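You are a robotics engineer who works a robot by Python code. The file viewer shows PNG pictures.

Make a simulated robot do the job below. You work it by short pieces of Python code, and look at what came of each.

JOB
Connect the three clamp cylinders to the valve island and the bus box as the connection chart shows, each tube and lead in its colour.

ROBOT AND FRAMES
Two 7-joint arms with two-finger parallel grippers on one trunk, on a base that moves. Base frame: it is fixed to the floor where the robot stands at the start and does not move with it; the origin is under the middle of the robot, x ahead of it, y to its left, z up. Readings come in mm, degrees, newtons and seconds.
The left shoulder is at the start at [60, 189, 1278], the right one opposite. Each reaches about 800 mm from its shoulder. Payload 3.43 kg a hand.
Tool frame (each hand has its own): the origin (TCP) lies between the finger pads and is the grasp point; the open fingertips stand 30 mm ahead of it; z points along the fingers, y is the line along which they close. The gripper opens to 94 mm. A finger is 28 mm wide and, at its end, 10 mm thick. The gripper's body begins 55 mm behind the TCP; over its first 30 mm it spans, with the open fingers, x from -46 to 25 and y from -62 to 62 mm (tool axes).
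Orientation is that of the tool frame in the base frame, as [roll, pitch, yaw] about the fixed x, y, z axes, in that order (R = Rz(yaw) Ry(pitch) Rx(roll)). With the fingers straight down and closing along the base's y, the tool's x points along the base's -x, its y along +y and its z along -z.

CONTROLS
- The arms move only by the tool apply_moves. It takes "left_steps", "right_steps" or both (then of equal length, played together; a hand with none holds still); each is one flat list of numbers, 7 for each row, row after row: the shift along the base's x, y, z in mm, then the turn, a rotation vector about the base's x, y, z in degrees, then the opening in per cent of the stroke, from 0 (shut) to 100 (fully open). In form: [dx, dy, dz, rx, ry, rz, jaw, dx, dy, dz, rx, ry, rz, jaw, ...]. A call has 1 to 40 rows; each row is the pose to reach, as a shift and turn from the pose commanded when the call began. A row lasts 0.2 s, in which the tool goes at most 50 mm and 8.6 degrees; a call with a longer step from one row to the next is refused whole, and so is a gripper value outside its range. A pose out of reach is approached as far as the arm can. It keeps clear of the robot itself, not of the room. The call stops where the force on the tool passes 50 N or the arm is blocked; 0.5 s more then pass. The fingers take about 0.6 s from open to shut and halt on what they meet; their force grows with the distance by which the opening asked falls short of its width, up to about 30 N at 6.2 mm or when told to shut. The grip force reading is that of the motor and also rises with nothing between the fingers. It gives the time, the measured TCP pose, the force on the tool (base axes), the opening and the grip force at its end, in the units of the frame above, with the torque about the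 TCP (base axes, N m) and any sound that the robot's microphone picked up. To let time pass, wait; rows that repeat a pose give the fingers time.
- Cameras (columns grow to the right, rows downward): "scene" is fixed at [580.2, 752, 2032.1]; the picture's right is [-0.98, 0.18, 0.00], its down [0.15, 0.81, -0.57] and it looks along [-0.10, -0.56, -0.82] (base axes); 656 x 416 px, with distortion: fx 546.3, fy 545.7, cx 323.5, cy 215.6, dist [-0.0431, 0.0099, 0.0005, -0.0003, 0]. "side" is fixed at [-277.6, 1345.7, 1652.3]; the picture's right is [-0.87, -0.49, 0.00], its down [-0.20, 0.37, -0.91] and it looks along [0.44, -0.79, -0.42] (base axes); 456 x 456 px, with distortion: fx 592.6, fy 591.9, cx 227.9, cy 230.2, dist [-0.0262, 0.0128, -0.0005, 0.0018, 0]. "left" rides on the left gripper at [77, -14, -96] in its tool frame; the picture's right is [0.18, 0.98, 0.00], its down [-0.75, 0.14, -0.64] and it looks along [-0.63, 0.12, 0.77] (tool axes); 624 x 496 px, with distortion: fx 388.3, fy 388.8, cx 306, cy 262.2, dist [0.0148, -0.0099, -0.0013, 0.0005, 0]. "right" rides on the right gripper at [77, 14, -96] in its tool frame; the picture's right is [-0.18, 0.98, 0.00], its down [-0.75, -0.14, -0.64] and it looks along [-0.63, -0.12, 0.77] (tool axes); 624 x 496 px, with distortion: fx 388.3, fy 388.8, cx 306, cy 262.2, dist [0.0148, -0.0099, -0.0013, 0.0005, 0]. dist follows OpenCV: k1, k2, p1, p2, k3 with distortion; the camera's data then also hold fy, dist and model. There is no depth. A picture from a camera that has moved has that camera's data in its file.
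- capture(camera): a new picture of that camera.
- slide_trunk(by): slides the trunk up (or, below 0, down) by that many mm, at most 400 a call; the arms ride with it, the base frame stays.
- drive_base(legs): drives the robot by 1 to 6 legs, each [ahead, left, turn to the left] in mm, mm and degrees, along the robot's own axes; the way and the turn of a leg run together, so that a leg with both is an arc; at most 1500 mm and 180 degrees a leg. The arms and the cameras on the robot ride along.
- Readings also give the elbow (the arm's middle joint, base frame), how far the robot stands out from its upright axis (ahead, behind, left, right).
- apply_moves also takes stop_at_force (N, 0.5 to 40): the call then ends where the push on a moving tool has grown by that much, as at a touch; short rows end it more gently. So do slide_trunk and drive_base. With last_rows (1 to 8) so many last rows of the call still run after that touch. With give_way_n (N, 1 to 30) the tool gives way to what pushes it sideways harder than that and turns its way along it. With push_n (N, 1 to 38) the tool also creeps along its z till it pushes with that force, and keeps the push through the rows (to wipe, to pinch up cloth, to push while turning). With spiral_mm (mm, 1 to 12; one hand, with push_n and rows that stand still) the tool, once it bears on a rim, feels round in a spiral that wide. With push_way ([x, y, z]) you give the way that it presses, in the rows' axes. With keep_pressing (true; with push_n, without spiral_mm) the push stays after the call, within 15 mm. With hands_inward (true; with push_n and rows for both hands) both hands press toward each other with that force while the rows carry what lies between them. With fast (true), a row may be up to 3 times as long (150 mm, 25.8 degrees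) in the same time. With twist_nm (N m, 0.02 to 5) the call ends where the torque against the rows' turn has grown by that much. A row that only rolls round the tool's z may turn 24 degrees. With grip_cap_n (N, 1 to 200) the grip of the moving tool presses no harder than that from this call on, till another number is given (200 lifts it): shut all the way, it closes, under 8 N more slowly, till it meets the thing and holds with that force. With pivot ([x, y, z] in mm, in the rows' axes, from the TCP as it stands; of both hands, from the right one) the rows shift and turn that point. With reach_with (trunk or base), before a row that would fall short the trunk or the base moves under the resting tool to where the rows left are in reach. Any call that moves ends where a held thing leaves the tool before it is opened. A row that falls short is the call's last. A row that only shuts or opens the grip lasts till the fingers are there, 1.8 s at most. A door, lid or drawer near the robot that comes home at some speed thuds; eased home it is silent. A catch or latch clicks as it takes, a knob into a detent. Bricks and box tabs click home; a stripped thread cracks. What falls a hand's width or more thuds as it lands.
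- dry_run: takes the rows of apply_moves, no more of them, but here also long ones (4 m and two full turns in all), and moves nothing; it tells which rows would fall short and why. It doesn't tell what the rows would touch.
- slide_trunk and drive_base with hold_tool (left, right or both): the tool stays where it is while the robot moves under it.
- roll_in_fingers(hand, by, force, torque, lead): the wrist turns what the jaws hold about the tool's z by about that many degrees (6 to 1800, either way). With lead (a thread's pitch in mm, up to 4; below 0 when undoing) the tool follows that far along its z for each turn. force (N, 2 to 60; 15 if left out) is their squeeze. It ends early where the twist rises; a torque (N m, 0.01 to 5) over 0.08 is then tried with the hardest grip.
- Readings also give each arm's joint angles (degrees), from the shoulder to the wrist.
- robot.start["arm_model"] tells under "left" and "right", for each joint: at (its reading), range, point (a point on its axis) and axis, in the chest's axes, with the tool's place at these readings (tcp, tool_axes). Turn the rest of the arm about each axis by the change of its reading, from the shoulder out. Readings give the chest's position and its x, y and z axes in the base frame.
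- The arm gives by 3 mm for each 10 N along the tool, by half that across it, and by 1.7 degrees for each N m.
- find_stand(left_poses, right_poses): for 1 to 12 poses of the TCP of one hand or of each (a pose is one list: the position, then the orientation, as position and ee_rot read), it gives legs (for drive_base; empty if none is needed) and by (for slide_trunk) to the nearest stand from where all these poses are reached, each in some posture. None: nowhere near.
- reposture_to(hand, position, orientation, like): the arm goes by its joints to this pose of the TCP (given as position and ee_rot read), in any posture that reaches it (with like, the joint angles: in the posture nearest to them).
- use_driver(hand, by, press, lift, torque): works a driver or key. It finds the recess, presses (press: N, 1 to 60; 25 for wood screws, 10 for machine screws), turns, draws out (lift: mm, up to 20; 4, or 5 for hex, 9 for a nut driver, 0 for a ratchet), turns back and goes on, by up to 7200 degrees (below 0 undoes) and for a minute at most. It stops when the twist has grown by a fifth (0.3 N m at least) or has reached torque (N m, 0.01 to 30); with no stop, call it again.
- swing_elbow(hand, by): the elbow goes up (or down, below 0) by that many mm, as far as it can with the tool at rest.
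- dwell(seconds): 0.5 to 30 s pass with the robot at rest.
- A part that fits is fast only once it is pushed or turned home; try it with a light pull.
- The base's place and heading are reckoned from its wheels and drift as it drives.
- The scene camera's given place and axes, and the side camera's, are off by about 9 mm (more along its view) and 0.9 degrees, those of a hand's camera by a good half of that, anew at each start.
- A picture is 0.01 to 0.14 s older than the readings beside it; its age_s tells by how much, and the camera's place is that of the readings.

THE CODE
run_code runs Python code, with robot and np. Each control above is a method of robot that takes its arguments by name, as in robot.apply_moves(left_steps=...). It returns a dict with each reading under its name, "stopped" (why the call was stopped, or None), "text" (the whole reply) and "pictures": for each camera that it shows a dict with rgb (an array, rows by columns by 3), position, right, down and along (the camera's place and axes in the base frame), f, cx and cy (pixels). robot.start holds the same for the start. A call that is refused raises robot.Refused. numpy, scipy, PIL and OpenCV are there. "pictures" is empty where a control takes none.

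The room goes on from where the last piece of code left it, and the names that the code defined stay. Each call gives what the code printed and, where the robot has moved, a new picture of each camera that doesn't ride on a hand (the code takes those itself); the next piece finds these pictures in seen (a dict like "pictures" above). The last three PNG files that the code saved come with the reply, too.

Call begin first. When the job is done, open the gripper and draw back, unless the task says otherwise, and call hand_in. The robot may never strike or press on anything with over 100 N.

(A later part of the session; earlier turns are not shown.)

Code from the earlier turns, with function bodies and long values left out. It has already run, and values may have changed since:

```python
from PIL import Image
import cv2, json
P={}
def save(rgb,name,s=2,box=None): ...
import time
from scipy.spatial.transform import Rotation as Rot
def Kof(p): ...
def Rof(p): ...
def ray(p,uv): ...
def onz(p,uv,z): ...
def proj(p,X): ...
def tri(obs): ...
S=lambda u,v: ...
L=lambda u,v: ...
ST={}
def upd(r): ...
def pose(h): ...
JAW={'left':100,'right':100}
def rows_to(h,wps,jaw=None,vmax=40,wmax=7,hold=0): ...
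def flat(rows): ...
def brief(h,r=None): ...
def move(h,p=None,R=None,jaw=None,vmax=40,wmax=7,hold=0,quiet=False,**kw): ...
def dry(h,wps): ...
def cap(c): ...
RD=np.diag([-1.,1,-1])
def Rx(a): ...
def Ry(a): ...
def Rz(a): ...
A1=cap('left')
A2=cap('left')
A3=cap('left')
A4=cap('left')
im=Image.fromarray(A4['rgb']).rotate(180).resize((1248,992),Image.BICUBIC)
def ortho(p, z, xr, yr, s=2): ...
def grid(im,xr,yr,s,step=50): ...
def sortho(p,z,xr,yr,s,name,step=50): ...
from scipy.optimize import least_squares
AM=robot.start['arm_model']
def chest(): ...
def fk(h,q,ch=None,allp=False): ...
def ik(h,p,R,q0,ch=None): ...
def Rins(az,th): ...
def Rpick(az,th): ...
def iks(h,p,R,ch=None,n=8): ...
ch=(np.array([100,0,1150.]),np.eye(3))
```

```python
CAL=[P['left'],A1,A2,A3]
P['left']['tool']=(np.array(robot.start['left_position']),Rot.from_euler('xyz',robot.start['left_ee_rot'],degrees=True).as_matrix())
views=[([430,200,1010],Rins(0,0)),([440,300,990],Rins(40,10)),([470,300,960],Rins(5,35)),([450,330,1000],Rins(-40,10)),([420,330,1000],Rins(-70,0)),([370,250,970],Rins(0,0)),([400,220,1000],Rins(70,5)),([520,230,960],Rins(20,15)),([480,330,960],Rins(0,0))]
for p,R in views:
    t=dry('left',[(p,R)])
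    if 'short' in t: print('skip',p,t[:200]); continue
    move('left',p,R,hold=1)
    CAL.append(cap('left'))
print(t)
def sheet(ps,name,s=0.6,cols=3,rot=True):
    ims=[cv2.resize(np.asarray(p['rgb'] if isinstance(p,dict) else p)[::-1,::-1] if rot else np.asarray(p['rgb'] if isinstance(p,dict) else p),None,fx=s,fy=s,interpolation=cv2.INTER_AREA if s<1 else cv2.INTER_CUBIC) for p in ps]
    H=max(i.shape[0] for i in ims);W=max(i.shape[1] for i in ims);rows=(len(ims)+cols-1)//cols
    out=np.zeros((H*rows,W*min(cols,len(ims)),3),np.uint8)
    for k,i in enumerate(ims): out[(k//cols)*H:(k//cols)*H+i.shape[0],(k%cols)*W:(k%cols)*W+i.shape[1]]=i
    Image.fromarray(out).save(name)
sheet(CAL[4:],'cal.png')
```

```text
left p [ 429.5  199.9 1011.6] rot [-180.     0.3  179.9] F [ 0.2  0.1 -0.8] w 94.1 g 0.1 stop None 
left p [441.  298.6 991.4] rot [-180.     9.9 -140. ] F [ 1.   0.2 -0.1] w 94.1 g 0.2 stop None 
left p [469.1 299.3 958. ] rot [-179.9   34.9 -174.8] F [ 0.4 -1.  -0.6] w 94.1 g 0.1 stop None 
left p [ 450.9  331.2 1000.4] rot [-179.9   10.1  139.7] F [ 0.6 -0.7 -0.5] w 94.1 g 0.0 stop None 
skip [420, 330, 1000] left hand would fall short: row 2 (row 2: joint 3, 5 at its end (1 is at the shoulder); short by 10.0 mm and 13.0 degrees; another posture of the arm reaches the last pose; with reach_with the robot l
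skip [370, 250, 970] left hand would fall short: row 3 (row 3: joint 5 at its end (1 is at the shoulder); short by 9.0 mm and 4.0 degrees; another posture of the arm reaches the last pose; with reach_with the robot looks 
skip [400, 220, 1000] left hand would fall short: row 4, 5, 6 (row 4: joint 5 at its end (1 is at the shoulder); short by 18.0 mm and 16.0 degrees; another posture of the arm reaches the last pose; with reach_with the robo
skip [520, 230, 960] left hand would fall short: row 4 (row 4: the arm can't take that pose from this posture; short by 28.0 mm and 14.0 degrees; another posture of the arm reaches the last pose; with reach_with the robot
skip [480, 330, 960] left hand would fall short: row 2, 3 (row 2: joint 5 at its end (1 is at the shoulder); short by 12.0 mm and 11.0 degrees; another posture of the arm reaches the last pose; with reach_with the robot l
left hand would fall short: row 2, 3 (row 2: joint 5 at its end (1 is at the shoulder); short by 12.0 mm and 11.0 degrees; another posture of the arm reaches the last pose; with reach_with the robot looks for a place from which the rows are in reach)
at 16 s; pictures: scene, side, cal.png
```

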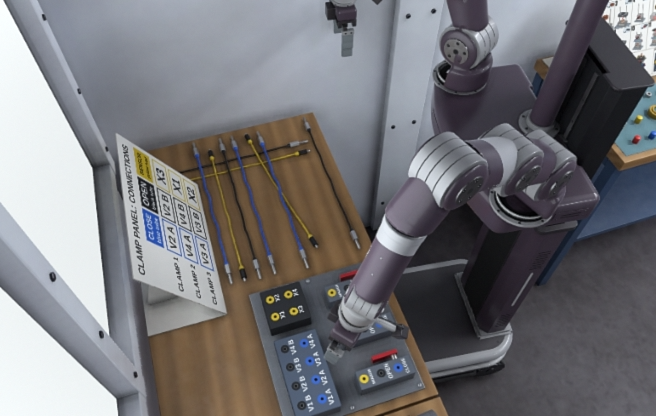

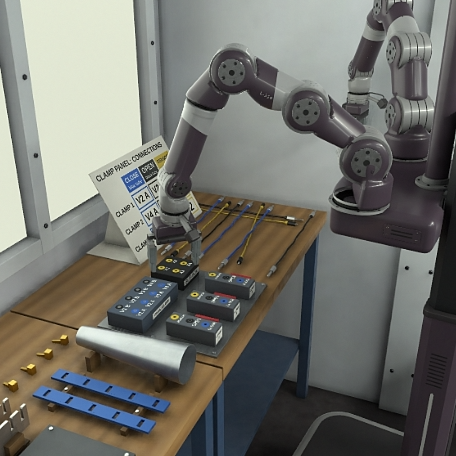

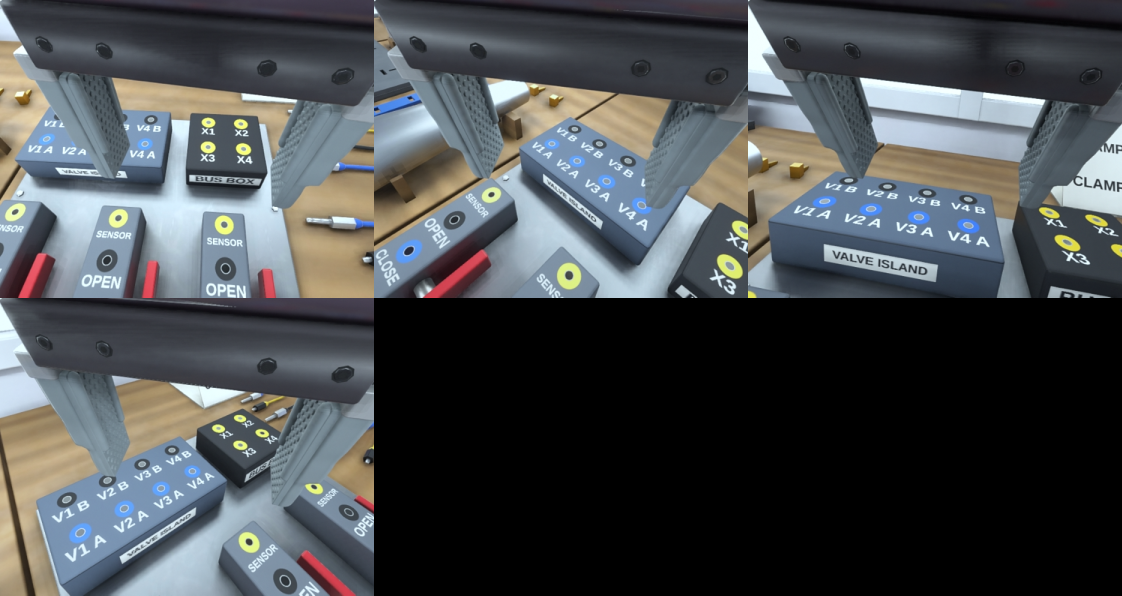

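```python
print(ST['left_joint angles'],ST['chest position'])
SOCK={}
for n,b in [('X4',(526,283)),('X2',(527,381)),('X1',(631,387)),('X3',(640,289)),('V4A',(841,301)),('V3A',(946,308)),('V2A',(1051,313)),('V1A',(1155,319)),('V4B',(816,398)),('V2B',(1008,408)),('V1B',(1104,412))]:
    SOCK[n]=onz(P['left'],L(*b),852)
SOCK['V3B']=(SOCK['V4B']+SOCK['V2B'])/2
for n,b1,b2 in [('C3A',(239,141),(248,191)),('C3B',(255,256),(271,293)),('C2A',(541,161),(540,210)),('C2B',(539,272),(539,309)),('C2S',(537,372),(539,393)),('C1A',(828,179),(821,228)),('C1B',(810,287),(799,323)),('C1S',(795,384),(780,405))]:
    print(n,tri([(A1,L(*b1)),(A2,L(*b2))])); SOCK[n]=onz(A1,L(*b1),848)
SOCK['C3S']=SOCK['C3B']*2-SOCK['C3A']
def colr(n): return 'y' if (n[0]=='X' or n[-1]=='S') else ('b' if n[-1]=='A' else 'k')
def feat(im,c):
    im=im.astype(np.float32)
    if c=='y': return (im[...,0]+im[...,1])/2-im[...,2]
    if c=='b': return im[...,2]-im[...,0]
    return -im.mean(2)
from scipy.ndimage import map_coordinates, gaussian_filter
def ring(p,X,c,srch=8,dbg=False):
    s=4;hw=14+srch; xr=(X[0]-hw,X[0]+hw);yr=(X[1]-hw,X[1]+hw)
    uv=proj(p,X)[0]
    if not(12<uv[0]<612 and 12<uv[1]<484) or (X-p['position'])@p['along']<20: return None
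    f=gaussian_filter(feat(ortho(p,X[2],xr,yr,s),c),1.5)
    g=np.arange(-13*s,13*s+1);rr=np.hypot(*np.meshgrid(g,g))/s
    k=((rr>5.5)&(rr<9.5))*1.;k/=k.sum();k2=((rr>10.7)&(rr<12.5))*1.;k=k-k2/k2.sum()
    m=cv2.matchTemplate(f,k.astype(np.float32),cv2.TM_CCORR); i,j=np.unravel_index(m.argmax(),m.shape); ci,cj=i+13*s,j+13*s
    an=np.linspace(0,2*np.pi,60,endpoint=False); rs=np.arange(7.5,13,0.1)*s
    for it in range(2):
        pr=map_coordinates(f,[ci+np.outer(np.sin(an),rs),cj+np.outer(np.cos(an),rs)],order=3,mode='nearest')
        gr=-np.gradient(pr,axis=1); kk=gr.argmax(1); st=gr.max(1); re=rs[kk]
        pi,pj=ci+np.sin(an)*re,cj+np.cos(an)*re
        so=least_squares(lambda x:np.hypot(pi-x[0],pj-x[1])-x[2],[ci,cj,10*s],loss='cauchy',f_scale=0.8)
        ci,cj,r=so.x
    inl=(np.abs(so.fun)<0.45*s).mean()
    Y=np.array([xr[1]-ci/s,yr[1]-cj/s,X[2]])
    return dict(X=Y,uv=proj(p,Y)[0],r=r/s,inl=inl,sc=float(m.max()))
def detect(views,SOCK,srch=8,mininl=0.8):
    O=[]
    for vi,p in enumerate(views):
        for n,X in SOCK.items():
            d=ring(p,X,colr(n),srch)
            if d and d['inl']>mininl and d['sc']>(12 if colr(n)=='k' else 25) and 9<d['r']<11.5: O.append((vi,n,d))
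    return O
O=detect(CAL,SOCK,10)
print(len(O))
for vi in range(len(CAL)): print(vi,[(n,round(d['r'],1)) for v,n,d in O if v==vi])
```

```text
[24.6, 52.0, -1.1, 108.4, -150.3, -18.6, 87.1] [3.5, -0.8, 1274.5]
C3A (array([367.2, 159.1, 873.3]), [0.3, 0.3])
C3B (array([405.9, 164.3, 874.4]), [0.2, 0.2])
C2A (array([354. , 266.8, 872.8]), [0.4, 0.4])
C2B (array([392.9, 271.5, 874.3]), [0.4, 0.4])
C2S (array([432.2, 276.3, 874. ]), [0.5, 0.5])
C1A (array([340.9, 374.4, 873.2]), [0.3, 0.3])
C1B (array([380.2, 379.5, 872.3]), [0.4, 0.4])
C1S (array([419.5, 384.6, 872.5]), [0.3, 0.3])
78
0 [('X4', np.float64(10.2)), ('X2', np.float64(10.2)), ('X1', np.float64(10.3)), ('X3', np.float64(10.2)), ('V4A', np.float64(10.4)), ('V3A', np.float64(10.4)), ('V2A', np.float64(10.4)), ('V1A', np.float64(10.4)), ('V4B', np.float64(10.1)), ('V2B', np.float64(10.0)), ('V1B', np.float64(10.0))]
1 [('X1', np.float64(10.1)), ('X3', np.float64(10.2)), ('V4A', np.float64(10.1)), ('V3A', np.float64(10.1)), ('V2A', np.float64(10.2)), ('V1A', np.float64(10.2)), ('V4B', np.float64(10.0)), ('V2B', np.float64(10.1)), ('V1B', np.float64(10.1)), ('V3B', np.float64(10.0)), ('C3A', np.float64(10.2)), ('C3B', np.float64(10.1)), ('C2A', np.float64(10.2)), ('C2B', np.float64(10.1)), ('C2S', np.float64(10.3)), ('C1A', np.float64(10.2)), ('C1B', np.float64(10.1)), ('C1S', np.float64(10.3))]
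2 [('X3', np.float64(10.3)), ('V4A', np.float64(10.5)), ('V3A', np.float64(10.4)), ('V2A', np.float64(10.4)), ('V1A', np.float64(10.4)), ('V4B', np.float64(10.1)), ('V2B', np.float64(10.1)), ('V1B', np.float64(10.1)), ('V3B', np.float64(10.1)), ('C3A', np.float64(10.3)), ('C2A', np.float64(10.4)), ('C2B', np.float64(10.2)), ('C2S', np.float64(10.4)), ('C1A', np.float64(10.4)), ('C1B', np.float64(10.2)), ('C1S', np.float64(10.6))]
3 [('C2A', np.float64(10.6)), ('C2B', np.float64(10.5)), ('C2S', np.float64(10.6)), ('C1S', np.float64(10.7))]
4 [('X4', np.float64(10.4)), ('X2', np.float64(10.4)), ('X1', np.float64(10.5)), ('X3', np.float64(10.5)), ('V4A', np.float64(10.6)), ('V1A', np.float64(10.7)), ('V4B', np.float64(10.3)), ('C3B', np.float64(10.4)), ('C2B', np.float64(10.4)), ('C2S', np.float64(10.6)), ('C1S', np.float64(10.6)), ('C3S', np.float64(10.5))]
5 [('X3', np.float64(10.5)), ('V4A', np.float64(10.4)), ('V3A', np.float64(10.5)), ('V2A', np.float64(10.4)), ('V1A', np.float64(10.6)), ('V2B', np.float64(10.4)), ('V1B', np.float64(10.4)), ('V3B', np.float64(10.4)), ('C2S', np.float64(10.7)), ('C1A', np.float64(10.6)), ('C1B', np.float64(10.5)), ('C1S', np.float64(10.8))]
6 []
7 [('V2A', np.float64(10.4)), ('V1A', np.float64(10.4)), ('V1B', np.float64(10.3)), ('C2B', np.float64(10.4)), ('C2S', np.float64(10.6))]
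at 16 s; pictures: none, as the robot has not moved
```

```python
def mount_of(p):
    tp,tR=p['tool']; return tR.T@(p['position']-tp), tR.T@Rof(p)
for p in CAL: print(mount_of(p)[0], np.degrees(Rot.from_matrix(mount_of(p)[1]).as_rotvec()))
NOM={'left':mount_of(CAL[4])}
def corr(p,x):
    # x: mount correction in the camera's own axes (rotvec deg, shift mm)
    q=dict(p); R=Rof(p); R2=R@Rot.from_rotvec(np.radians(x[:3])).as_matrix()
    q['position']=np.array(p['position'],float)+R@x[3:6]; q['right'],q['down'],q['along']=R2.T
    return q
def ba(views,O,SOCK,perview=0):
    names=sorted({n for v,n,d in O}); nv=len(views)
    x0=np.r_[np.zeros(6),np.concatenate([SOCK[n] for n in names]),np.zeros(6*nv if perview else 0)]
    def f(x):
        out=[]
        for vi,p in enumerate(views):
            ob=[(n,d) for v,n,d in O if v==vi]
            if not ob: continue
            q=corr(p,x[:6])
            if perview: q=corr(q,x[6+3*len(names)+6*vi:][:6])
            X=np.array([x[6+3*names.index(n):][:3] for n,d in ob])
            out.append((proj(q,X)-np.array([d['uv'] for n,d in ob])).ravel()/0.3)
        out.append(x[:6]/np.array([.6,.6,.6,5,5,5]))
        if perview: out.append((x[6+3*len(names):].reshape(-1,6)/np.array([.1,.1,.1,.4,.4,.4])/perview).ravel())
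        return np.concatenate(out)
    s=least_squares(f,x0,loss='soft_l1',f_scale=3)
    return s,names
s,names=ba(CAL,O,SOCK)
np.set_printoptions(precision=2)
print(s.x[:6], np.sqrt(np.mean(s.fun[:2*len(O)]**2))*0.3)
s,names=ba(CAL,O,SOCK,1)
print(s.x[:6], np.sqrt(np.mean(s.fun[:2*len(O)]**2))*0.3)
print(s.x[6+3*len(names):].reshape(-1,6))
for i,n in enumerate(names): print(n,s.x[6+3*i:][:3])
```

```text
[ 77.  -13.2 -93.9] [-33.3 -27.8  75.8]
[ 76.7 -15.5 -96.4] [-33.3 -27.5  76. ]
[ 75.9 -14.1 -95.9] [-33.4 -27.6  75.9]
[ 77.1 -14.4 -96.4] [-33.3 -27.6  75.9]
[ 75.3 -14.7 -96.1] [-33.2 -27.8  75.9]
[ 75.8 -14.6 -95.5] [-33.2 -27.6  75.9]
[ 76.7 -13.9 -95.8] [-33.4 -27.7  76. ]
[ 76.2 -13.9 -96.4] [-33.4 -27.4  75.9]
[ 0.58 -0.   -0.18  3.03  2.94 -3.13] 0.35005180034075006
[ 0.45  0.15 -0.18  2.13  2.06 -2.54] 0.04384796115545931
[[-0.04 -0.02  0.09 -0.09  0.12 -0.15]
 [-0.01  0.02 -0.04  0.08  0.02  0.  ]
 [ 0.05 -0.08 -0.01 -0.24 -0.19 -0.1 ]
 [-0.02  0.04 -0.01  0.2   0.11  0.15]
 [ 0.01  0.03 -0.    0.18 -0.03  0.12]
 [ 0.03  0.01  0.02 -0.05 -0.08 -0.  ]
 [ 0.   -0.    0.    0.    0.   -0.  ]
 [-0.01 -0.01 -0.04 -0.07  0.06 -0.04]]
C1A [338.27 377.43 870.87]
C1B [378.   382.41 870.8 ]
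C1S [417.78 387.56 870.58]
C2A [352.11 268.11 870.81]
C2B [391.86 273.15 870.79]
C2S [431.5  278.17 870.78]
C3A [365.87 159.04 871.18]
C3B [405.55 164.07 871.16]
C3S [626.29 132.58 399.29]
V1A [515.44 412.82 870.53]
V1B [560.24 418.5  870.32]
V2A [520.93 369.12 870.52]
V2B [565.6  374.67 870.51]
V3A [526.38 325.39 870.6 ]
V3B [571.25 331.09 870.31]
V4A [531.74 281.66 870.82]
V4B [576.48 287.3  870.6 ]
X1 [586.82 204.99 870.53]
X2 [592.37 159.4  870.84]
X3 [542.1  199.37 870.84]
X4 [547.86 153.82 870.8 ]
at 16 s; pictures: none, as the robot has not moved
```

```python
for i,n in enumerate(names): SOCK[n]=s.x[6+3*i:][:3].copy()
SOCK['C3S']=SOCK['C3B']*2-SOCK['C3A']
MX={'left':s.x[:6].copy(),'right':np.zeros(6)}
def cap(c):
    r=upd(robot.capture(camera=c)); p=r['pictures'][c]
    if c in('left','right'):
        raw=dict(p); p=corr(p,MX[c]); p['tool']=pose(c); p['raw']=raw; p['hand']=c
    return p
O=detect([corr(p,MX['left']) for p in CAL],SOCK,4)
print(len(O),[sum(v==i for v,n,d in O) for i in range(len(CAL))], np.mean([d['r'] for v,n,d in O]))
s,names=ba(CAL,O,SOCK,0.5)
print(s.x[:6], np.sqrt(np.mean(s.fun[:2*len(O)]**2))*0.3)
print(s.x[6+3*len(names):].reshape(-1,6))
print(np.sqrt(np.diag(np.linalg.inv(s.jac.T@s.jac)))[:9])
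for i,n in enumerate(names): SOCK[n]=s.x[6+3*i:][:3].copy(); print(n,SOCK[n])
MX['left']=s.x[:6].copy()
for k in range(3):
    p=cap('left'); print(p['tool'][0],p['raw']['position'],p['tool'][1].T@(p['raw']['position']-p['tool'][0]))
```

```text
99 [11, 18, 17, 4, 12, 12, 11, 14] 9.645840456459988
[ 0.34  0.13 -0.13  2.23 -0.04 -1.23] 0.07950881854617929
[[-0.02 -0.02  0.05 -0.11  0.08 -0.16]
 [-0.04  0.01 -0.03 -0.    0.13  0.24]
 [ 0.07 -0.09  0.   -0.21 -0.18 -0.06]
 [-0.03  0.05 -0.01  0.18  0.1   0.07]
 [ 0.02  0.03  0.    0.08 -0.05  0.04]
 [ 0.04  0.01  0.01  0.04 -0.09 -0.21]
 [-0.01  0.05 -0.    0.18 -0.05  0.36]
 [-0.03 -0.06 -0.02 -0.15  0.05 -0.25]]
code10:15: RuntimeWarning: invalid value encountered in sqrt
  print(np.sqrt(np.diag(np.linalg.inv(s.jac.T@s.jac)))[:9])
[0.08 0.07 0.08 0.42 0.58 0.42 0.39 0.43 0.86]
C1A [338.11 377.54 868.67]
C1B [377.84 382.44 868.7 ]
C1S [417.62 387.52 868.58]
C2A [351.77 268.13 868.47]
C2B [391.58 273.12 868.6 ]
C2S [431.23 278.09 868.74]
C3A [365.31 159.22 869.22]
C3B [405.22 163.95 868.43]
C3S [459.02 166.15 831.9 ]
V1A [515.17 412.56 868.85]
V1B [559.86 418.13 868.82]
V2A [520.64 368.87 868.81]
V2B [565.25 374.4  868.86]
V3A [526.06 325.19 868.79]
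V3B [570.71 330.76 868.81]
V4A [531.45 281.5  868.83]
V4B [576.1  287.07 868.83]
X1 [586.33 204.76 868.77]
X2 [592.05 159.16 868.73]
X3 [541.71 199.22 868.78]
X4 [547.45 153.7  868.75]
[ 450.9  331.2 1000.4] [ 371.9  380.2 1082. ] [ 76.21 -13.89 -96.44]
[ 450.9  331.2 1000.4] [ 371.9  380.2 1082. ] [ 76.21 -13.89 -96.44]
[ 450.9  331.2 1000.4] [ 371.9  380.2 1082. ] [ 76.21 -13.89 -96.44]
at 16 s; pictures: none, as the robot has not moved
```

```python
SOCK['C3S']=SOCK['C3B']*2-SOCK['C3A']
ang=np.degrees(np.arctan2(*(SOCK['V1A']-SOCK['V4A'])[[1,0]]))-90; print(ang)
for n in SOCK: print(n,Rz(-ang)@(SOCK[n]-SOCK['C2A']),end='; ')
print()
def ikw(h,p,R,ch,q0=None):
    # all wrist solutions ignoring wrist limits, for a few elbow choices
    out=[]
    for j5,j6,j7 in [(0,30,0),(100,40,0),(-100,40,0),(100,-60,150),(-100,-60,-150),(150,-40,30),(-150,-40,-30),(30,-40,150),(-30,-40,-150),(100,-50,0),(-100,-50,0),(0,-40,0)]:
        q,e=ik(h,np.array(p,float),R,[0,50,25,70,j5,j6,j7],ch)
        if e<1 and not any(np.abs(q[4:]-o[4:]).max()<25 for o in out): out.append(q)
    return out
np.set_printoptions(precision=0)
t0=time.time()
for hz in(1300,1150):
  ch=(np.array([0,0,hz*1.]),np.eye(3))
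  for az in(0,30,60,90,120):
    R=Rpick(az,35); w=np.array([60+400,189,965.]); p=w+R[:,2]*205
    print(hz,az,ikw('left',p,R,ch))
print(time.time()-t0)
np.set_printoptions(precision=1)
```

```text
7.0794313278536976
X4 [ 180.09 -137.67    0.28]; X2 [ 225.02 -137.75    0.26]; X1 [224.96 -91.8    0.3 ]; X3 [180.   -91.79   0.32]; V4A [179.96  -8.87   0.36]; V3A [180.    35.14   0.32]; V2A [180.    79.16   0.34]; V1A [179.96 123.19   0.39]; V4B [224.95  -8.85   0.37]; V2B [224.95  79.15   0.39]; V1B [224.99 123.21   0.35]; V3B [224.99  35.17   0.34]; C3A [   0.02 -109.75    0.75]; C3B [  40.21 -109.97   -0.04]; C2A [0. 0. 0.]; C2B [40.13  0.04  0.13]; C2S [80.09  0.09  0.27]; C1A [ -0.07 110.26   0.2 ]; C1B [ 39.96 110.23   0.23]; C1S [ 80.07 110.36   0.11]; C3S [  80.4  -110.18   -0.83]; 
1300 0 []
1300 30 [array([  -0.,   82.,   44.,   31., -136.,   36.,  -19.]), array([ -0.,  86.,  29.,  48.,  39., -41., 167.])]
1300 60 [array([  -0.,   85.,   32.,   44., -106.,   48.,  -22.]), array([ -0.,  83.,  60.,   5.,  87., -45., 139.])]
1300 90 [array([ -0.,  82.,  45.,  31., 105., -58., 153.])]
1300 120 [array([ -0.,  88.,  24.,  52., 128., -64., 165.])]
1150 0 []
1150 30 [array([  -0.,   47.,   50.,   61., -137.,   37.,  -18.]), array([ -0.,  39.,  92.,   8.,  70., -26., 131.]), array([ -0.,  52.,  39.,  71.,  40., -40., 166.])]
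1150 60 [array([  -0.,   51.,   42.,   68., -105.,   47.,  -23.]), array([ -0.,  39.,  78.,  31.,  87., -45., 139.])]
1150 90 [array([ -0.,  44.,  57.,  54., 106., -59., 151.])]
1150 120 [array([ -0.,  55.,  32.,  76., 128., -65., 164.])]
12.235562801361084
at 16 s; pictures: none, as the robot has not moved
```

```python
LOC={'X4':(180,-137.75),'X2':(225,-137.75),'X1':(225,-91.8),'X3':(180,-91.8)}
for i,v in enumerate((123.2,79.17,35.15,-8.86)): LOC[f'V{i+1}A']=(180,v);LOC[f'V{i+1}B']=(225,v)
for i,v in enumerate((110.2,0.1,-110)):
    for k,u in zip('ABS',(0,40.05,80.08)): LOC[f'C{i+1}{k}']=(u,v)
O0=SOCK['C2A'].copy();O0[2]=868.75;PANG=ang
SOCK={n:O0+Rz(PANG)@np.array([u,v,0]) for n,(u,v) in LOC.items()}
def eul(R): return [float(x) for x in Rot.from_matrix(R).as_euler('xyz',degrees=True)]
def repo(h,p,R,like=None):
    kw={} if like is None else {'like':[float(x) for x in like]}
    r=upd(robot.reposture_to(hand=h,position=[float(x) for x in p],orientation=eul(R),**kw)); brief(h,r); print(' q',ST[h+'_joint angles']); return r
move('left',[450,400,1100])
repo('left',[360,470,1120],Rins(30,0),[45,20,20,100,0,35,-10])
move('right',[400,-200,1100],Rins(20,0))
CR=[]
views=[([400,60,1020],Rins(30,0)),([430,120,1000],Rins(60,10)),([470,150,970],Rins(50,35)),([420,170,1000],Rins(10,0)),([370,130,980],Rins(90,5)),([490,140,960],Rins(35,15))]
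for p,R in views:
    t=dry('right',[(p,R)])
    if 'short' in t: print('skip',p,t[:200]); continue
    move('right',p,R,hold=1); print(ST['right_joint angles'])
    CR.append(cap('right'))
sheet(CR,'cal.png')
```

```text
left p [ 449.7  400.2 1100.2] rot [180.   10.2 139.7] F [ 0.2 -0.3 -0.4] w 94.1 g 0.1 stop None 
left p [ 358.9  470.  1119.9] rot [ 179.8    0.1 -149.9] F [-1.5 -0.4  1.4] w 94.1 g 0.1 stop None 
 q [43.1, 29.8, 9.5, 99.8, -0.2, 40.7, -12.9]
right p [ 400.6 -199.6 1101.6] rot [ 179.8    0.2 -160.1] F [ 0.3 -0.5  0.3] w 93.7 g 0.0 stop None 
right p [ 399.    58.1 1018.7] rot [-180.    -0.3 -150.1] F [0.4 0.2 0.5] w 93.7 g 0.1 stop None 
[-36.2, 37.8, 22.4, 89.4, -0.2, 30.5, 6.5]
right p [ 429.7  122.9 1001.2] rot [-179.8   10.3 -119.6] F [0.2 0.4 0.4] w 93.7 g 0.2 stop None 
[-38.5, 44.1, 22.1, 80.6, 9.2, 23.6, -30.0]
right p [469.8 150.1 970.4] rot [ 179.9   34.6 -130.3] F [-0.2  0.4  0.4] w 93.7 g 0.1 stop None 
[-36.7, 29.5, 73.8, 39.4, 66.4, 8.1, -77.0]
right p [ 420.6  169.9 1001.9] rot [-179.8    0.3 -169.8] F [-1.   0.2  0.3] w 93.7 g 0.2 stop None 
[-44.9, 64.5, -4.9, 78.2, -0.4, 41.9, 34.9]
right p [370.2 130.8 978.1] rot [179.9   5.  -90.1] F [ 0.   0.1 -0.2] w 93.7 g 0.0 stop None 
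[-44.1, 53.7, 5.1, 95.6, 9.9, 22.4, -54.9]
right p [490.4 138.7 958. ] rot [-179.9   14.9 -145.2] F [-0.7  0.5  0.3] w 93.7 g 0.1 stop None 
[-37.5, 65.4, 1.3, 79.0, -2.0, 19.2, 4.4]
at 36 s; pictures: scene, side, cal.png
```

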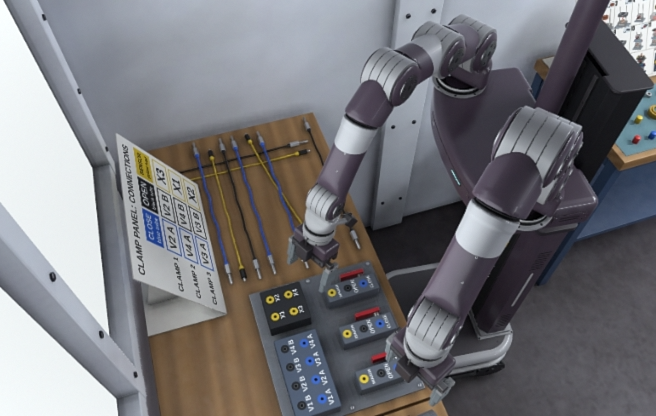

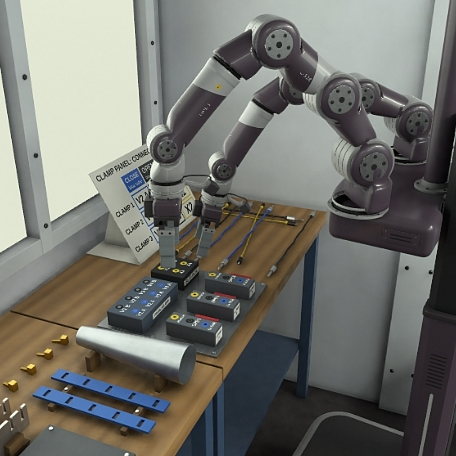

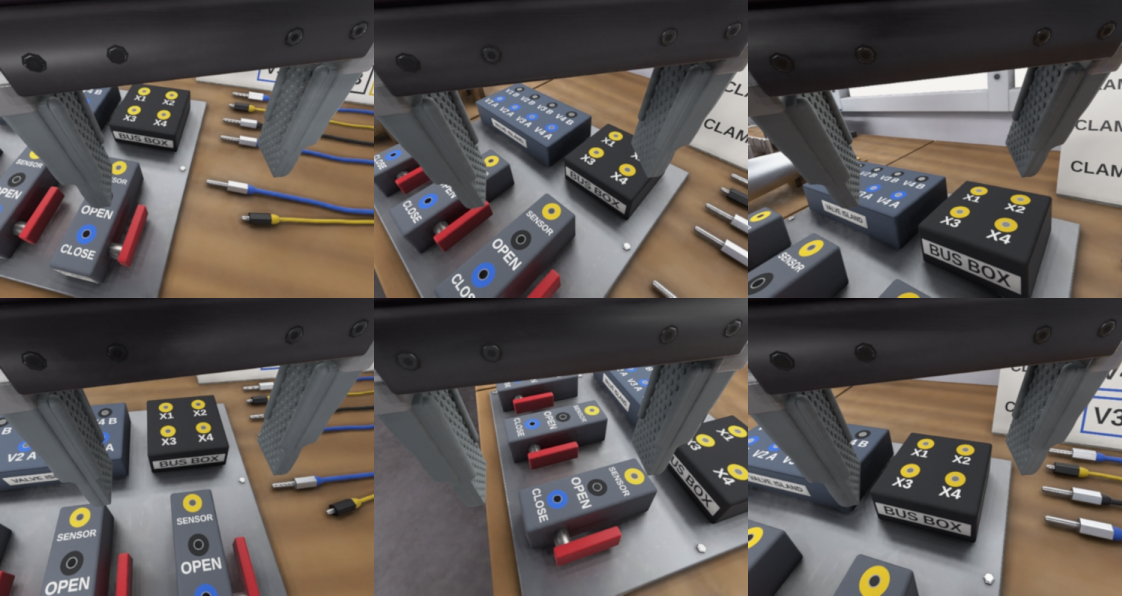

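```python
np.set_printoptions(precision=2)
RAW=[p['raw'] for p in CR]
def fitmount(views,O,free_shift=False):
    def f(x):
        out=[]
        for vi,n,d in O: out.append((proj(corr(views[vi],x[:6]),SOCK[n]+(x[6:9] if free_shift else 0))[0]-d['uv'])/0.3)
        out.append(x[:6]/np.array([.6,.6,.6,5,5,5])); out.append(x[6:]/5)
        return np.concatenate(out)
    s=least_squares(f,np.zeros(9),loss='soft_l1',f_scale=2); return s
OR_=detect(RAW,SOCK,10); print(len(OR_))
s=fitmount(RAW,OR_); print(s.x,np.median(np.abs(s.fun))*.3)
OR_=detect([corr(p,s.x[:6]) for p in RAW],SOCK,3); print(len(OR_),[sum(v==i for v,n,d in OR_) for i in range(len(RAW))])
s=fitmount(RAW,OR_); print(s.x,np.median(np.abs(s.fun))*.3)
s2=fitmount(RAW,OR_,True); print(s2.x,np.median(np.abs(s2.fun))*.3)
MX['right']=s.x[:6].copy()
CR=[dict(corr(p,MX['right']),tool=c['tool']) for p,c in zip(RAW,CR)]
for vi,p in enumerate(CR):
    print(vi,np.mean([onz(p,d['uv'],868.75)-SOCK[n] for v,n,d in OR_ if v==vi],0))
np.set_printoptions(precision=1)
move('right',[470,20,920],Rins(7,0),hold=1)
B1=cap('right')
move('right',[470,20,920],Rins(60,0),hold=1)
B2=cap('right')
save(B1['rgb'],'b1.png');save(B2['rgb'],'b2.png')
```

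```text
46
[ 0.21 -0.05  0.26  1.36 -2.57  4.87  0.    0.    0.  ] 0.5814040440009194
47 [6, 10, 7, 9, 9, 6]
[ 0.18 -0.04  0.26  1.33 -2.71  4.9   0.    0.    0.  ] 0.6190304032621725
[ 0.16 -0.02  0.23  1.27 -3.71  5.9   0.35  0.53 -1.65] 0.4683140696803889
0 [0.64 0.47 0.  ]
1 [-0.11 -1.34  0.  ]
2 [-0.64 -0.61  0.  ]
3 [0.08 1.02 0.  ]
4 [-0.09  0.57  0.  ]
5 [ 0.69 -0.31  0.  ]
right p [469.7  22.  922.4] rot [ 179.6    0.2 -172.9] F [-0.3  0.1 -0.1] w 93.7 g 0.2 stop None 
right p [470.7  17.6 920.4] rot [ 179.8   -0.1 -120. ] F [ 1.  -0.4  0.4] w 93.7 g 0.0 stop None
at 40 s; pictures: scene, side, b1.png, b2.png
```

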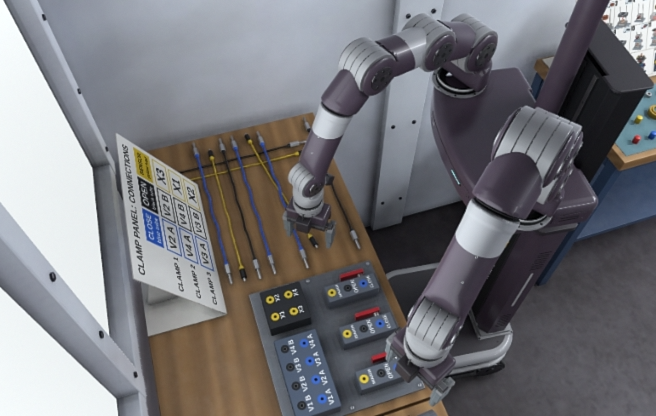

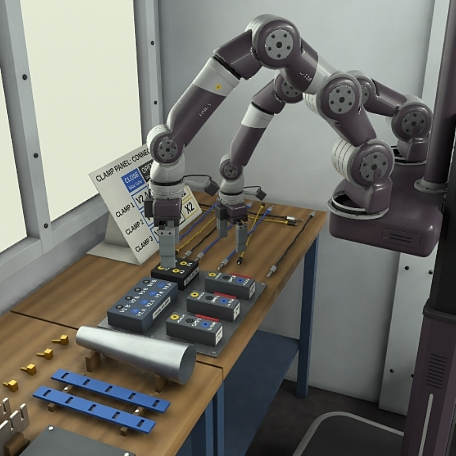

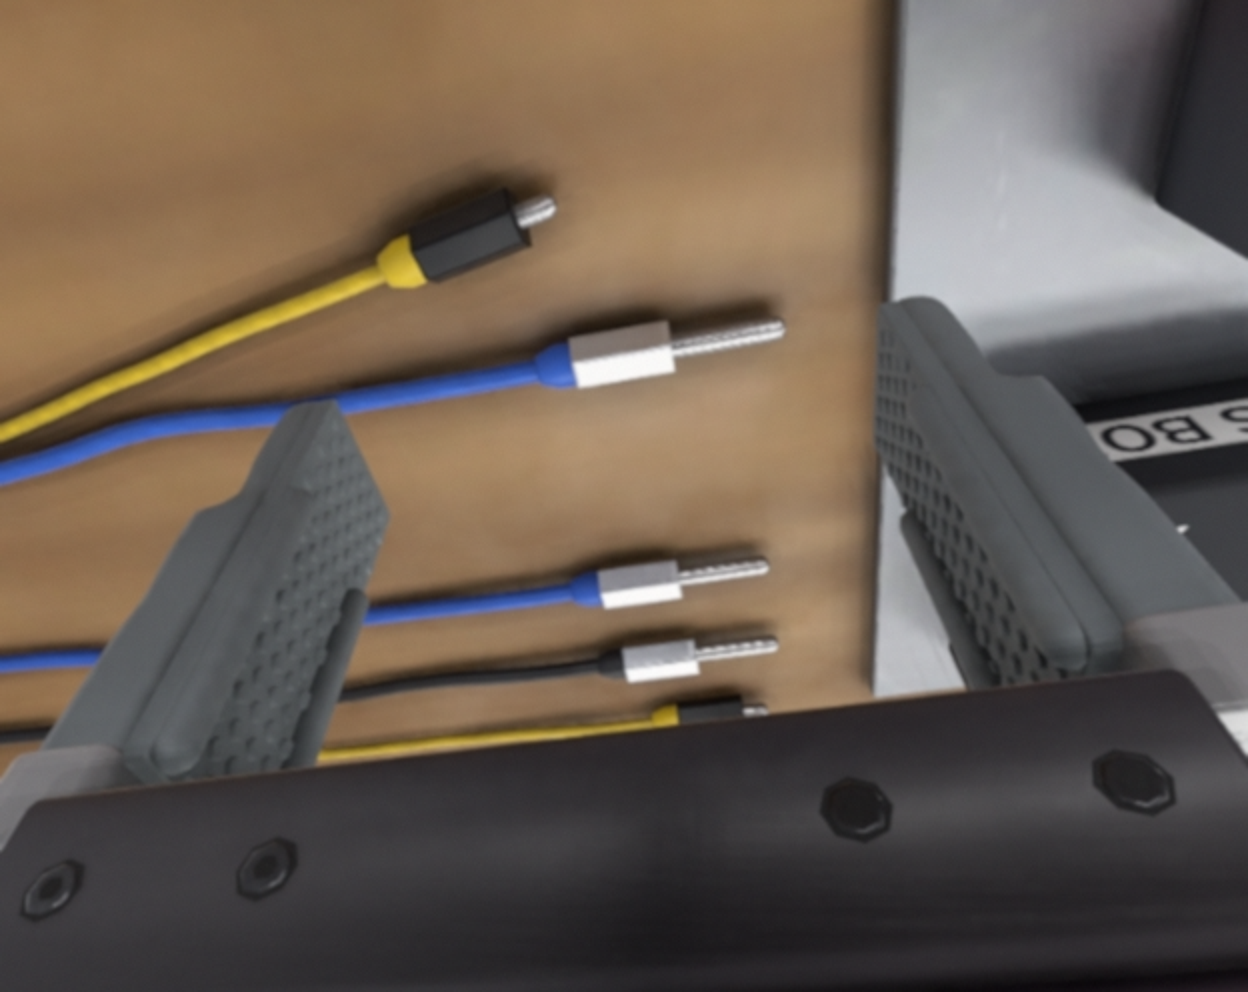

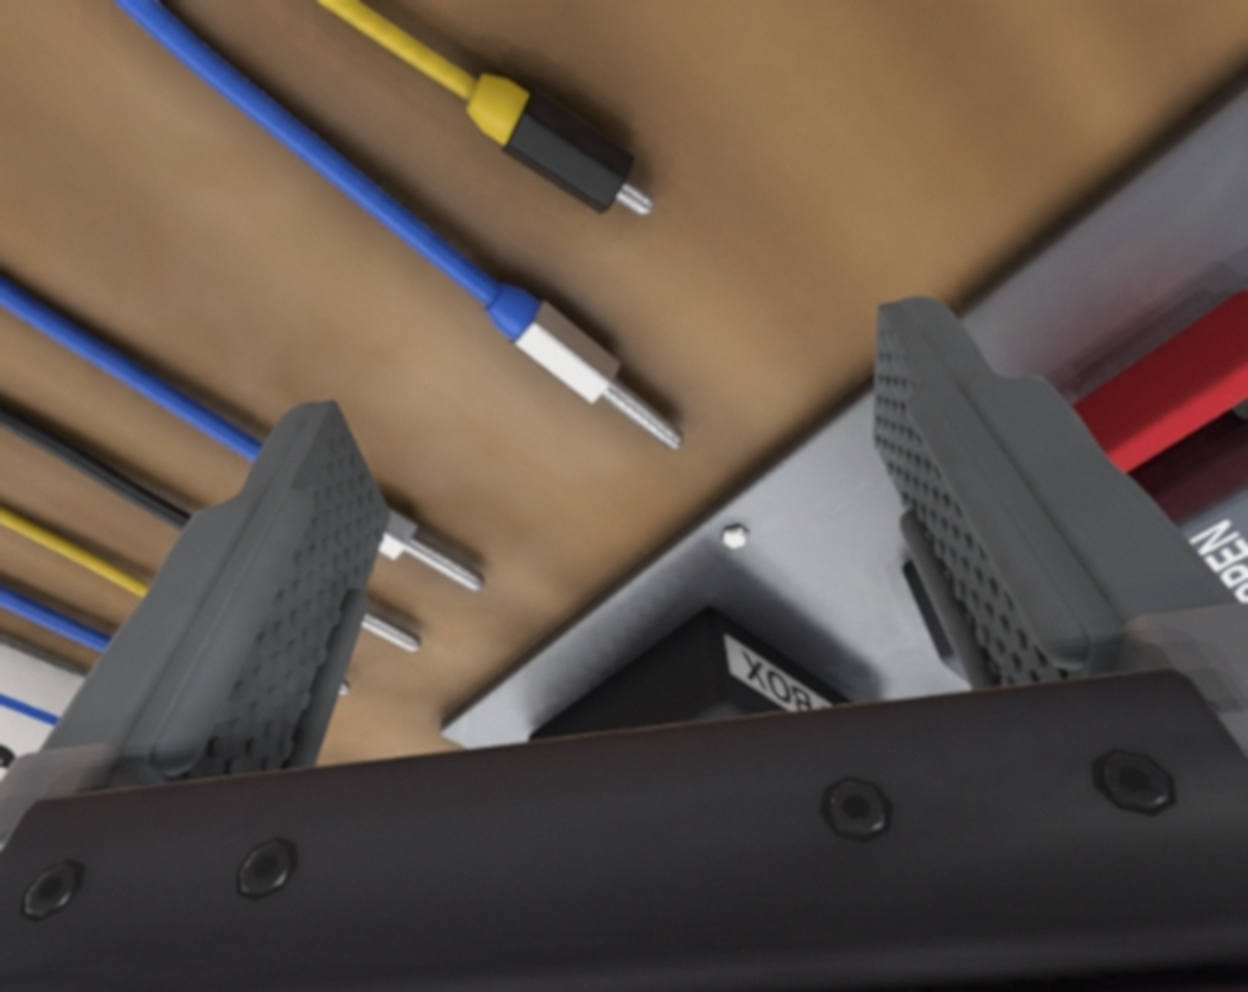

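```python
pts={'btip':((785,327),(680,444)),'b_rear_top_near':((573,363),(534,320)),'b_front_top_near':((671,348),(609,381)),'b_front_top_far':((675,372),(595,402)),'b_rear_top_far':((578,387),(516,343)),'b_front_bot':((667,321),(619,363)),'b_boot':((536,370),(493,297)),
'ytip':((556,205),(651,209)),'yboot':((379,273),(471,91)),'plate':((874,695),(442,729))}
T={}
for n,(a,b) in pts.items():
    T[n],e=tri([(B1,L(*a)),(B2,L(*b))]); print(n,T[n],e)
ims=[]
for p in (B1,B2):
    ims.append(grid(ortho(p,826,(440,530),(-40,100),6),(440,530),(-40,100),6,10))
sheet(ims,'o.png',1,1,False)
```

```text
btip [486.5  69.  824.3] [0.9, 0.9]
b_rear_top_near [490.3  13.3 828.4] [1.3, 1.3]
b_front_top_near [487.8  38.9 828.1] [1.6, 1.6]
b_front_top_far [493.3  39.8 831.2] [1.3, 1.3]
b_rear_top_far [497.3  14.2 829.7] [0.9, 0.9]
b_front_bot [483.6  38.6 822.5] [0.9, 0.9]
b_boot [494.7   3.1 824.3] [0.6, 0.6]
ytip [452.   12.9 823.5] [1.2, 1.2]
yboot [464.6 -31.6 826.5] [0.8, 0.8]
plate [642.5 115.3 823.9] [1.2, 1.2]
at 40 s; pictures: o.png
```

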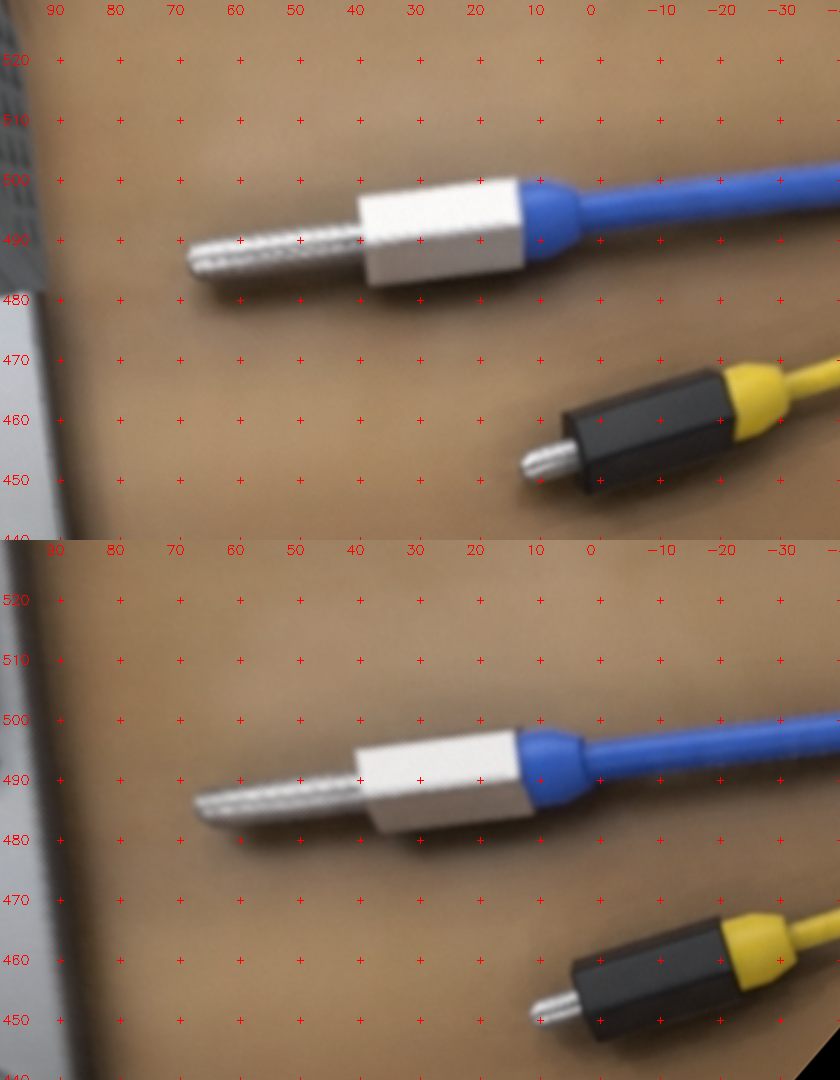

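```python
move('right',[420,-40,880],Rins(7,0),jaw=30,hold=1)
r=move('right',[420,-40,840],None,vmax=2,stop_at_force=3)
print(r['text'])
zc=pose('right')[0][2]
move('right',[420,-40,900])
```

```text
right p [419.5 -40.4 879.8] rot [-179.6    0.3 -173.1] F [0.7 0.  0. ] w 28.7 g 0.1 stop None 
right p [419.1 -39.  850.3] rot [-179.5    0.2 -172.9] F [ 1.3  0.5 -0.1] w 28.7 g 0.0 stop stopped in row 16 (right hand): the force on the tool changed by as much as was asked; the commanded pose now lies on the row's line, as far along as the tool got 
time: 45.3
left_position: [359.4, 471.1, 1119.3]
left_ee_rot: [179.8, 0.1, -149.9]
left_contact_force: [0.8, -0.8, 0.1]
left_moment: [0.0, -0.02, 0.02]
left_gripper_width: 94.1
left_grip_force: 0.2
left_joint angles: [43.2, 29.7, 8.6, 100.5, -0.2, 41.0, -12.9]
left_elbow: [209.9, 330.2, 1507.6]
right_position: [419.1, -39.0, 850.3]
right_ee_rot: [-179.5, 0.2, -172.9]
right_contact_force: [1.3, 0.5, -0.1]
right_moment: [0.04, 0.0, -0.01]
right_gripper_width: 28.7
right_grip_force: 0.0
right_joint angles: [-22.7, 66.5, 15.3, 88.6, -2.9, 9.4, 18.5]
right_elbow: [343.7, -72.5, 1316.6]
right joints allow a turn about the tool's z of: [150.0, -190.0]
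trunk travel left (down, up): [-838.0, 152.0]
robot x, y, heading: [1.8, 2.0, 0.0]
stands out: [469.0, 230.0, 532.0, 273.0]
chest position: [1.7, 1.8, 1265.5]
chest axes: [[1.0, 0.0, -0.0019], [0.0, 1.0, -0.0014], [0.0019, 0.0014, 1.0]]
stopped in row 16 (right hand): the force on the tool changed by as much as was asked; the commanded pose now lies on the row's line, as far along as the tool got
right p [420.6 -41.5 901.2] rot [-179.5    0.3 -172.9] F [-0.1 -0.3 -0.8] w 28.7 g 0.0 stop None
at 46 s; pictures: scene, side
```

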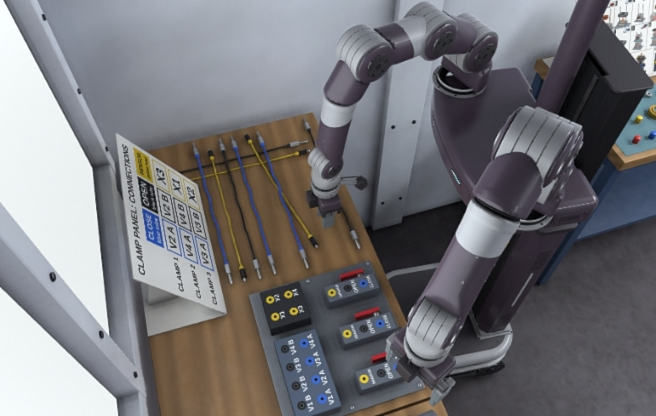

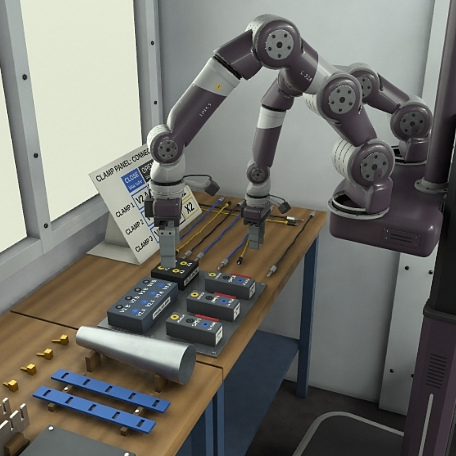

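```python
ZT=820.0
CMD={h:pose(h) for h in('left','right')}
def rows_to(h,wps,jaw=None,vmax=40,wmax=7,hold=0):
    p0,R0=CMD[h]; rows=[]; pa,Ra=p0,R0
    j=JAW[h] if jaw is None else jaw
    for (p,R) in wps:
        p=pa if p is None else np.array(p,float); R=Ra if R is None else R
        rv=Rot.from_matrix(R@Ra.T).as_rotvec()
        n=max(1,int(np.ceil(max(np.linalg.norm(p-pa)/vmax,np.degrees(np.linalg.norm(rv))/wmax))))
        for i in range(1,n+1):
            t=i/n; Ri=Rot.from_rotvec(rv*t).as_matrix()@Ra
            rows.append(list(pa+(p-pa)*t-p0)+list(np.degrees(Rot.from_matrix(Ri@R0.T).as_rotvec()))+[j])
        pa,Ra=p,R
    rows+= [rows[-1]]*hold
    return rows
def sounds(r):
    return [l for l in r['text'].split('\n') if any(w in l.lower() for w in('sound','heard','click','thud','microph'))]
def brief(h,r=None):
    print(h,'p',np.array(ST[h+'_position']),'rot',np.array(ST[h+'_ee_rot']),'F',np.array(ST[h+'_contact_force']),'w',ST[h+'_gripper_width'],'g',ST[h+'_grip_force'],'q',np.round(ST[h+'_joint angles']).astype(int),('STOP '+r['stopped'][:150]) if r and r['stopped'] else '', sounds(r) if r else '')
def play(h,rows,blend=0.3,**kw):
    p0,R0=CMD[h]
    r=upd(robot.apply_moves(**{h+'_steps':flat(rows)},**kw))
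    pt=p0+np.array(rows[-1][:3]); Rt=Rot.from_rotvec(np.radians(rows[-1][3:6])).as_matrix()@R0
    pm,Rm=pose(h)
    if r['stopped'] or 'push_n' in kw or 'give_way_n' in kw or np.linalg.norm(pm-pt)>8: CMD[h]=(pm,Rm if np.degrees(Rot.from_matrix(Rm@Rt.T).magnitude())>1 else Rt)
    else:
        b=blend if np.linalg.norm(ST[h+'_contact_force'])<2.5 else 0
        CMD[h]=(pt+b*(pm-pt),Rot.from_rotvec(b*Rot.from_matrix(Rm@Rt.T).as_rotvec()).as_matrix()@Rt)
    r['err']=float(np.linalg.norm(pm-pt)); r['rerr']=float(np.degrees(Rot.from_matrix(Rm@Rt.T).magnitude()))
    return r
class Stop(Exception): pass
def path(h,wps,jaw=None,vmax=40,wmax=7,hold=0,quiet=False,check=True,**kw):
    if jaw is not None: JAW[h]=jaw
    wps=list(wps); pa,Ra=CMD[h]; ab=[]
    for p,R in wps:
        pa=pa if p is None else np.array(p,float); Ra=Ra if R is None else R; ab.append((pa,Ra))
    rows=rows_to(h,ab,None,vmax,wmax,hold); p0,R0=CMD[h]
    tg=[(p0+np.array(x[:3]),Rot.from_rotvec(np.radians(x[3:6])).as_matrix()@R0) for x in rows]
    while tg:
        part,tg=tg[:40],tg[40:]; p0,R0=CMD[h]
        rr=[list(p-p0)+list(np.degrees(Rot.from_matrix(R@R0.T).as_rotvec()))+[JAW[h]] for p,R in part]
        if check:
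            t=robot.dry_run(**{h+'_steps':flat(rr)})['text']
            if 'short' in t: raise Stop('dry: '+t[:420])
        r=play(h,rr,**kw)
        if r['stopped']: break
    if not quiet or r['stopped'] or sounds(r): brief(h,r)
    if r['stopped'] and not any(k in kw for k in('stop_at_force','push_n')): raise Stop(r['stopped'])
    return r
def move(h,p=None,R=None,**kw): return path(h,[(p,R)],**kw)
def jaw(h,j,n=1,**kw):
    JAW[h]=j; r=play(h,[[0,0,0,0,0,0,j]]*n,blend=0,**kw); brief(h,r); return r
def repo(h,p,R,like=None):
    kw={} if like is None else {'like':[float(x) for x in like]}
    r=upd(robot.reposture_to(hand=h,position=[float(x) for x in p],orientation=eul(R),**kw)); brief(h,r); CMD[h]=(np.array(p,float),R) if not r['stopped'] else pose(h); return r
def trunk(by):
    r=upd(robot.slide_trunk(by=float(by)))
    for h in CMD: CMD[h]=pose(h)
    print('chest',ST['chest position'],r['stopped']); return r
move('right',[491,26,900],Rins(97,0),jaw=35,hold=1)
pa=cap('right')
move('right',[491,26,853],vmax=10,stop_at_force=4)
pb=cap('right')
sheet([pa,pb],'s.png',1,2)
```

```text
right p [491.4  26.4 898.9] rot [179.7  -0.4 -83. ] F [-0.1 -0.3  0.8] w 32.4 g 0.0 q [-27  71   6  72   0  31 -70]  []
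right p [492.1  26.4 852.9] rot [179.7  -0.4 -83.1] F [0.2 1.  0.8] w 32.4 g 0.2 q [-27  79   6  65   0  30 -70]  []
at 52 s; pictures: scene, side, s.png
```

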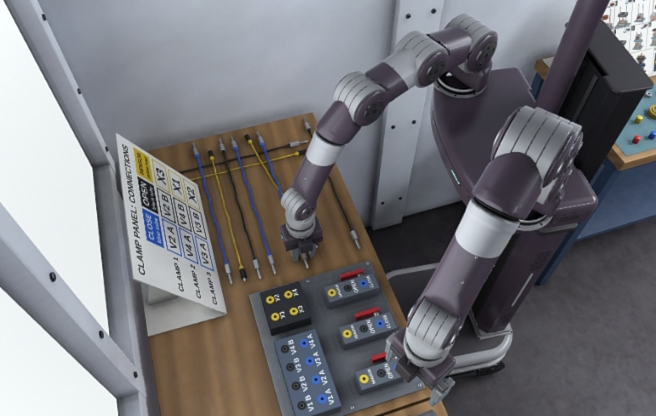

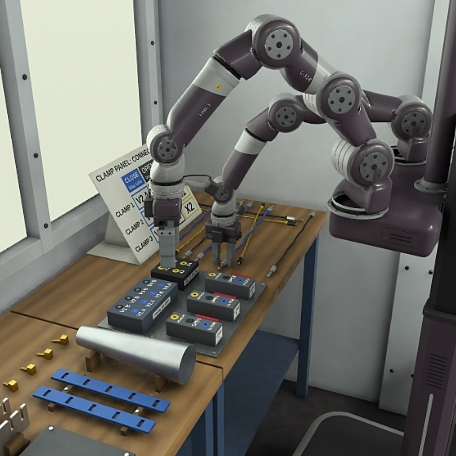

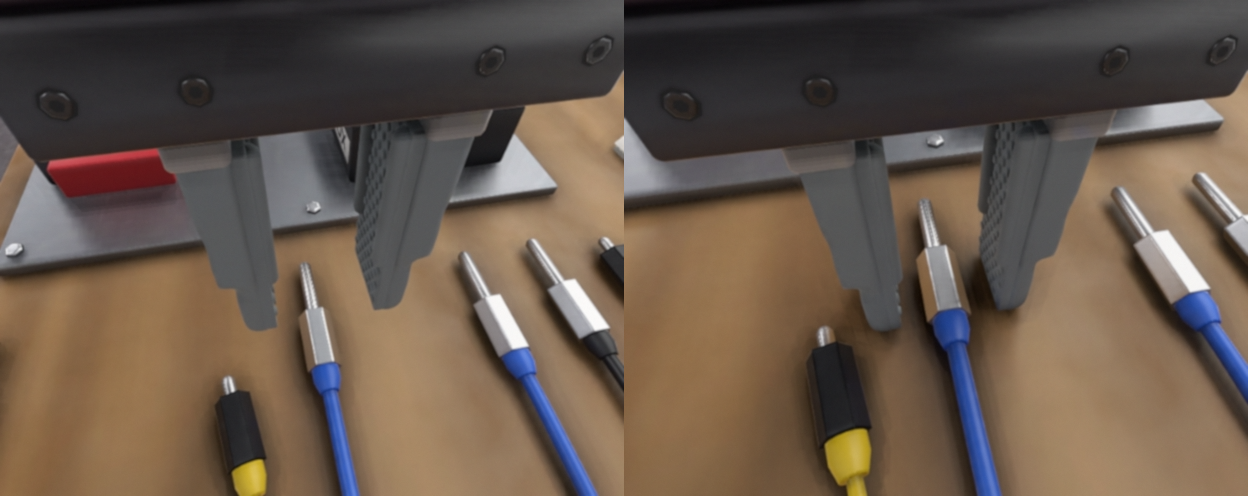

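```python
jaw('right',0)
pa=cap('right')
move('right',[495,-10,990],vmax=20,hold=2)
pb=cap('right'); sd=cap('side'); sc=cap('scene')
sheet([pa,pb],'s.png',1,2)
sheet([cv2.resize(sd['rgb'][130:290,170:330],None,fx=4,fy=4,interpolation=cv2.INTER_CUBIC),cv2.resize(sc['rgb'][110:270,210:370],None,fx=4,fy=4,interpolation=cv2.INTER_CUBIC)],'s2.png',1,2,False)
```

```text
right p [492.6  26.  853.1] rot [179.7  -0.4 -83.1] F [-0.3 -0.3  0.7] w 13.5 g 30.0 q [-26  79   6  65   0  30 -70]  []
right p [493.6 -10.7 989. ] rot [179.6  -0.4 -82.9] F [-0.6  0.2 -0.8] w 13.5 g 29.9 q [-22  55   8  83   0  35 -74]  []
at 55 s; pictures: scene, side, s.png, s2.png
```

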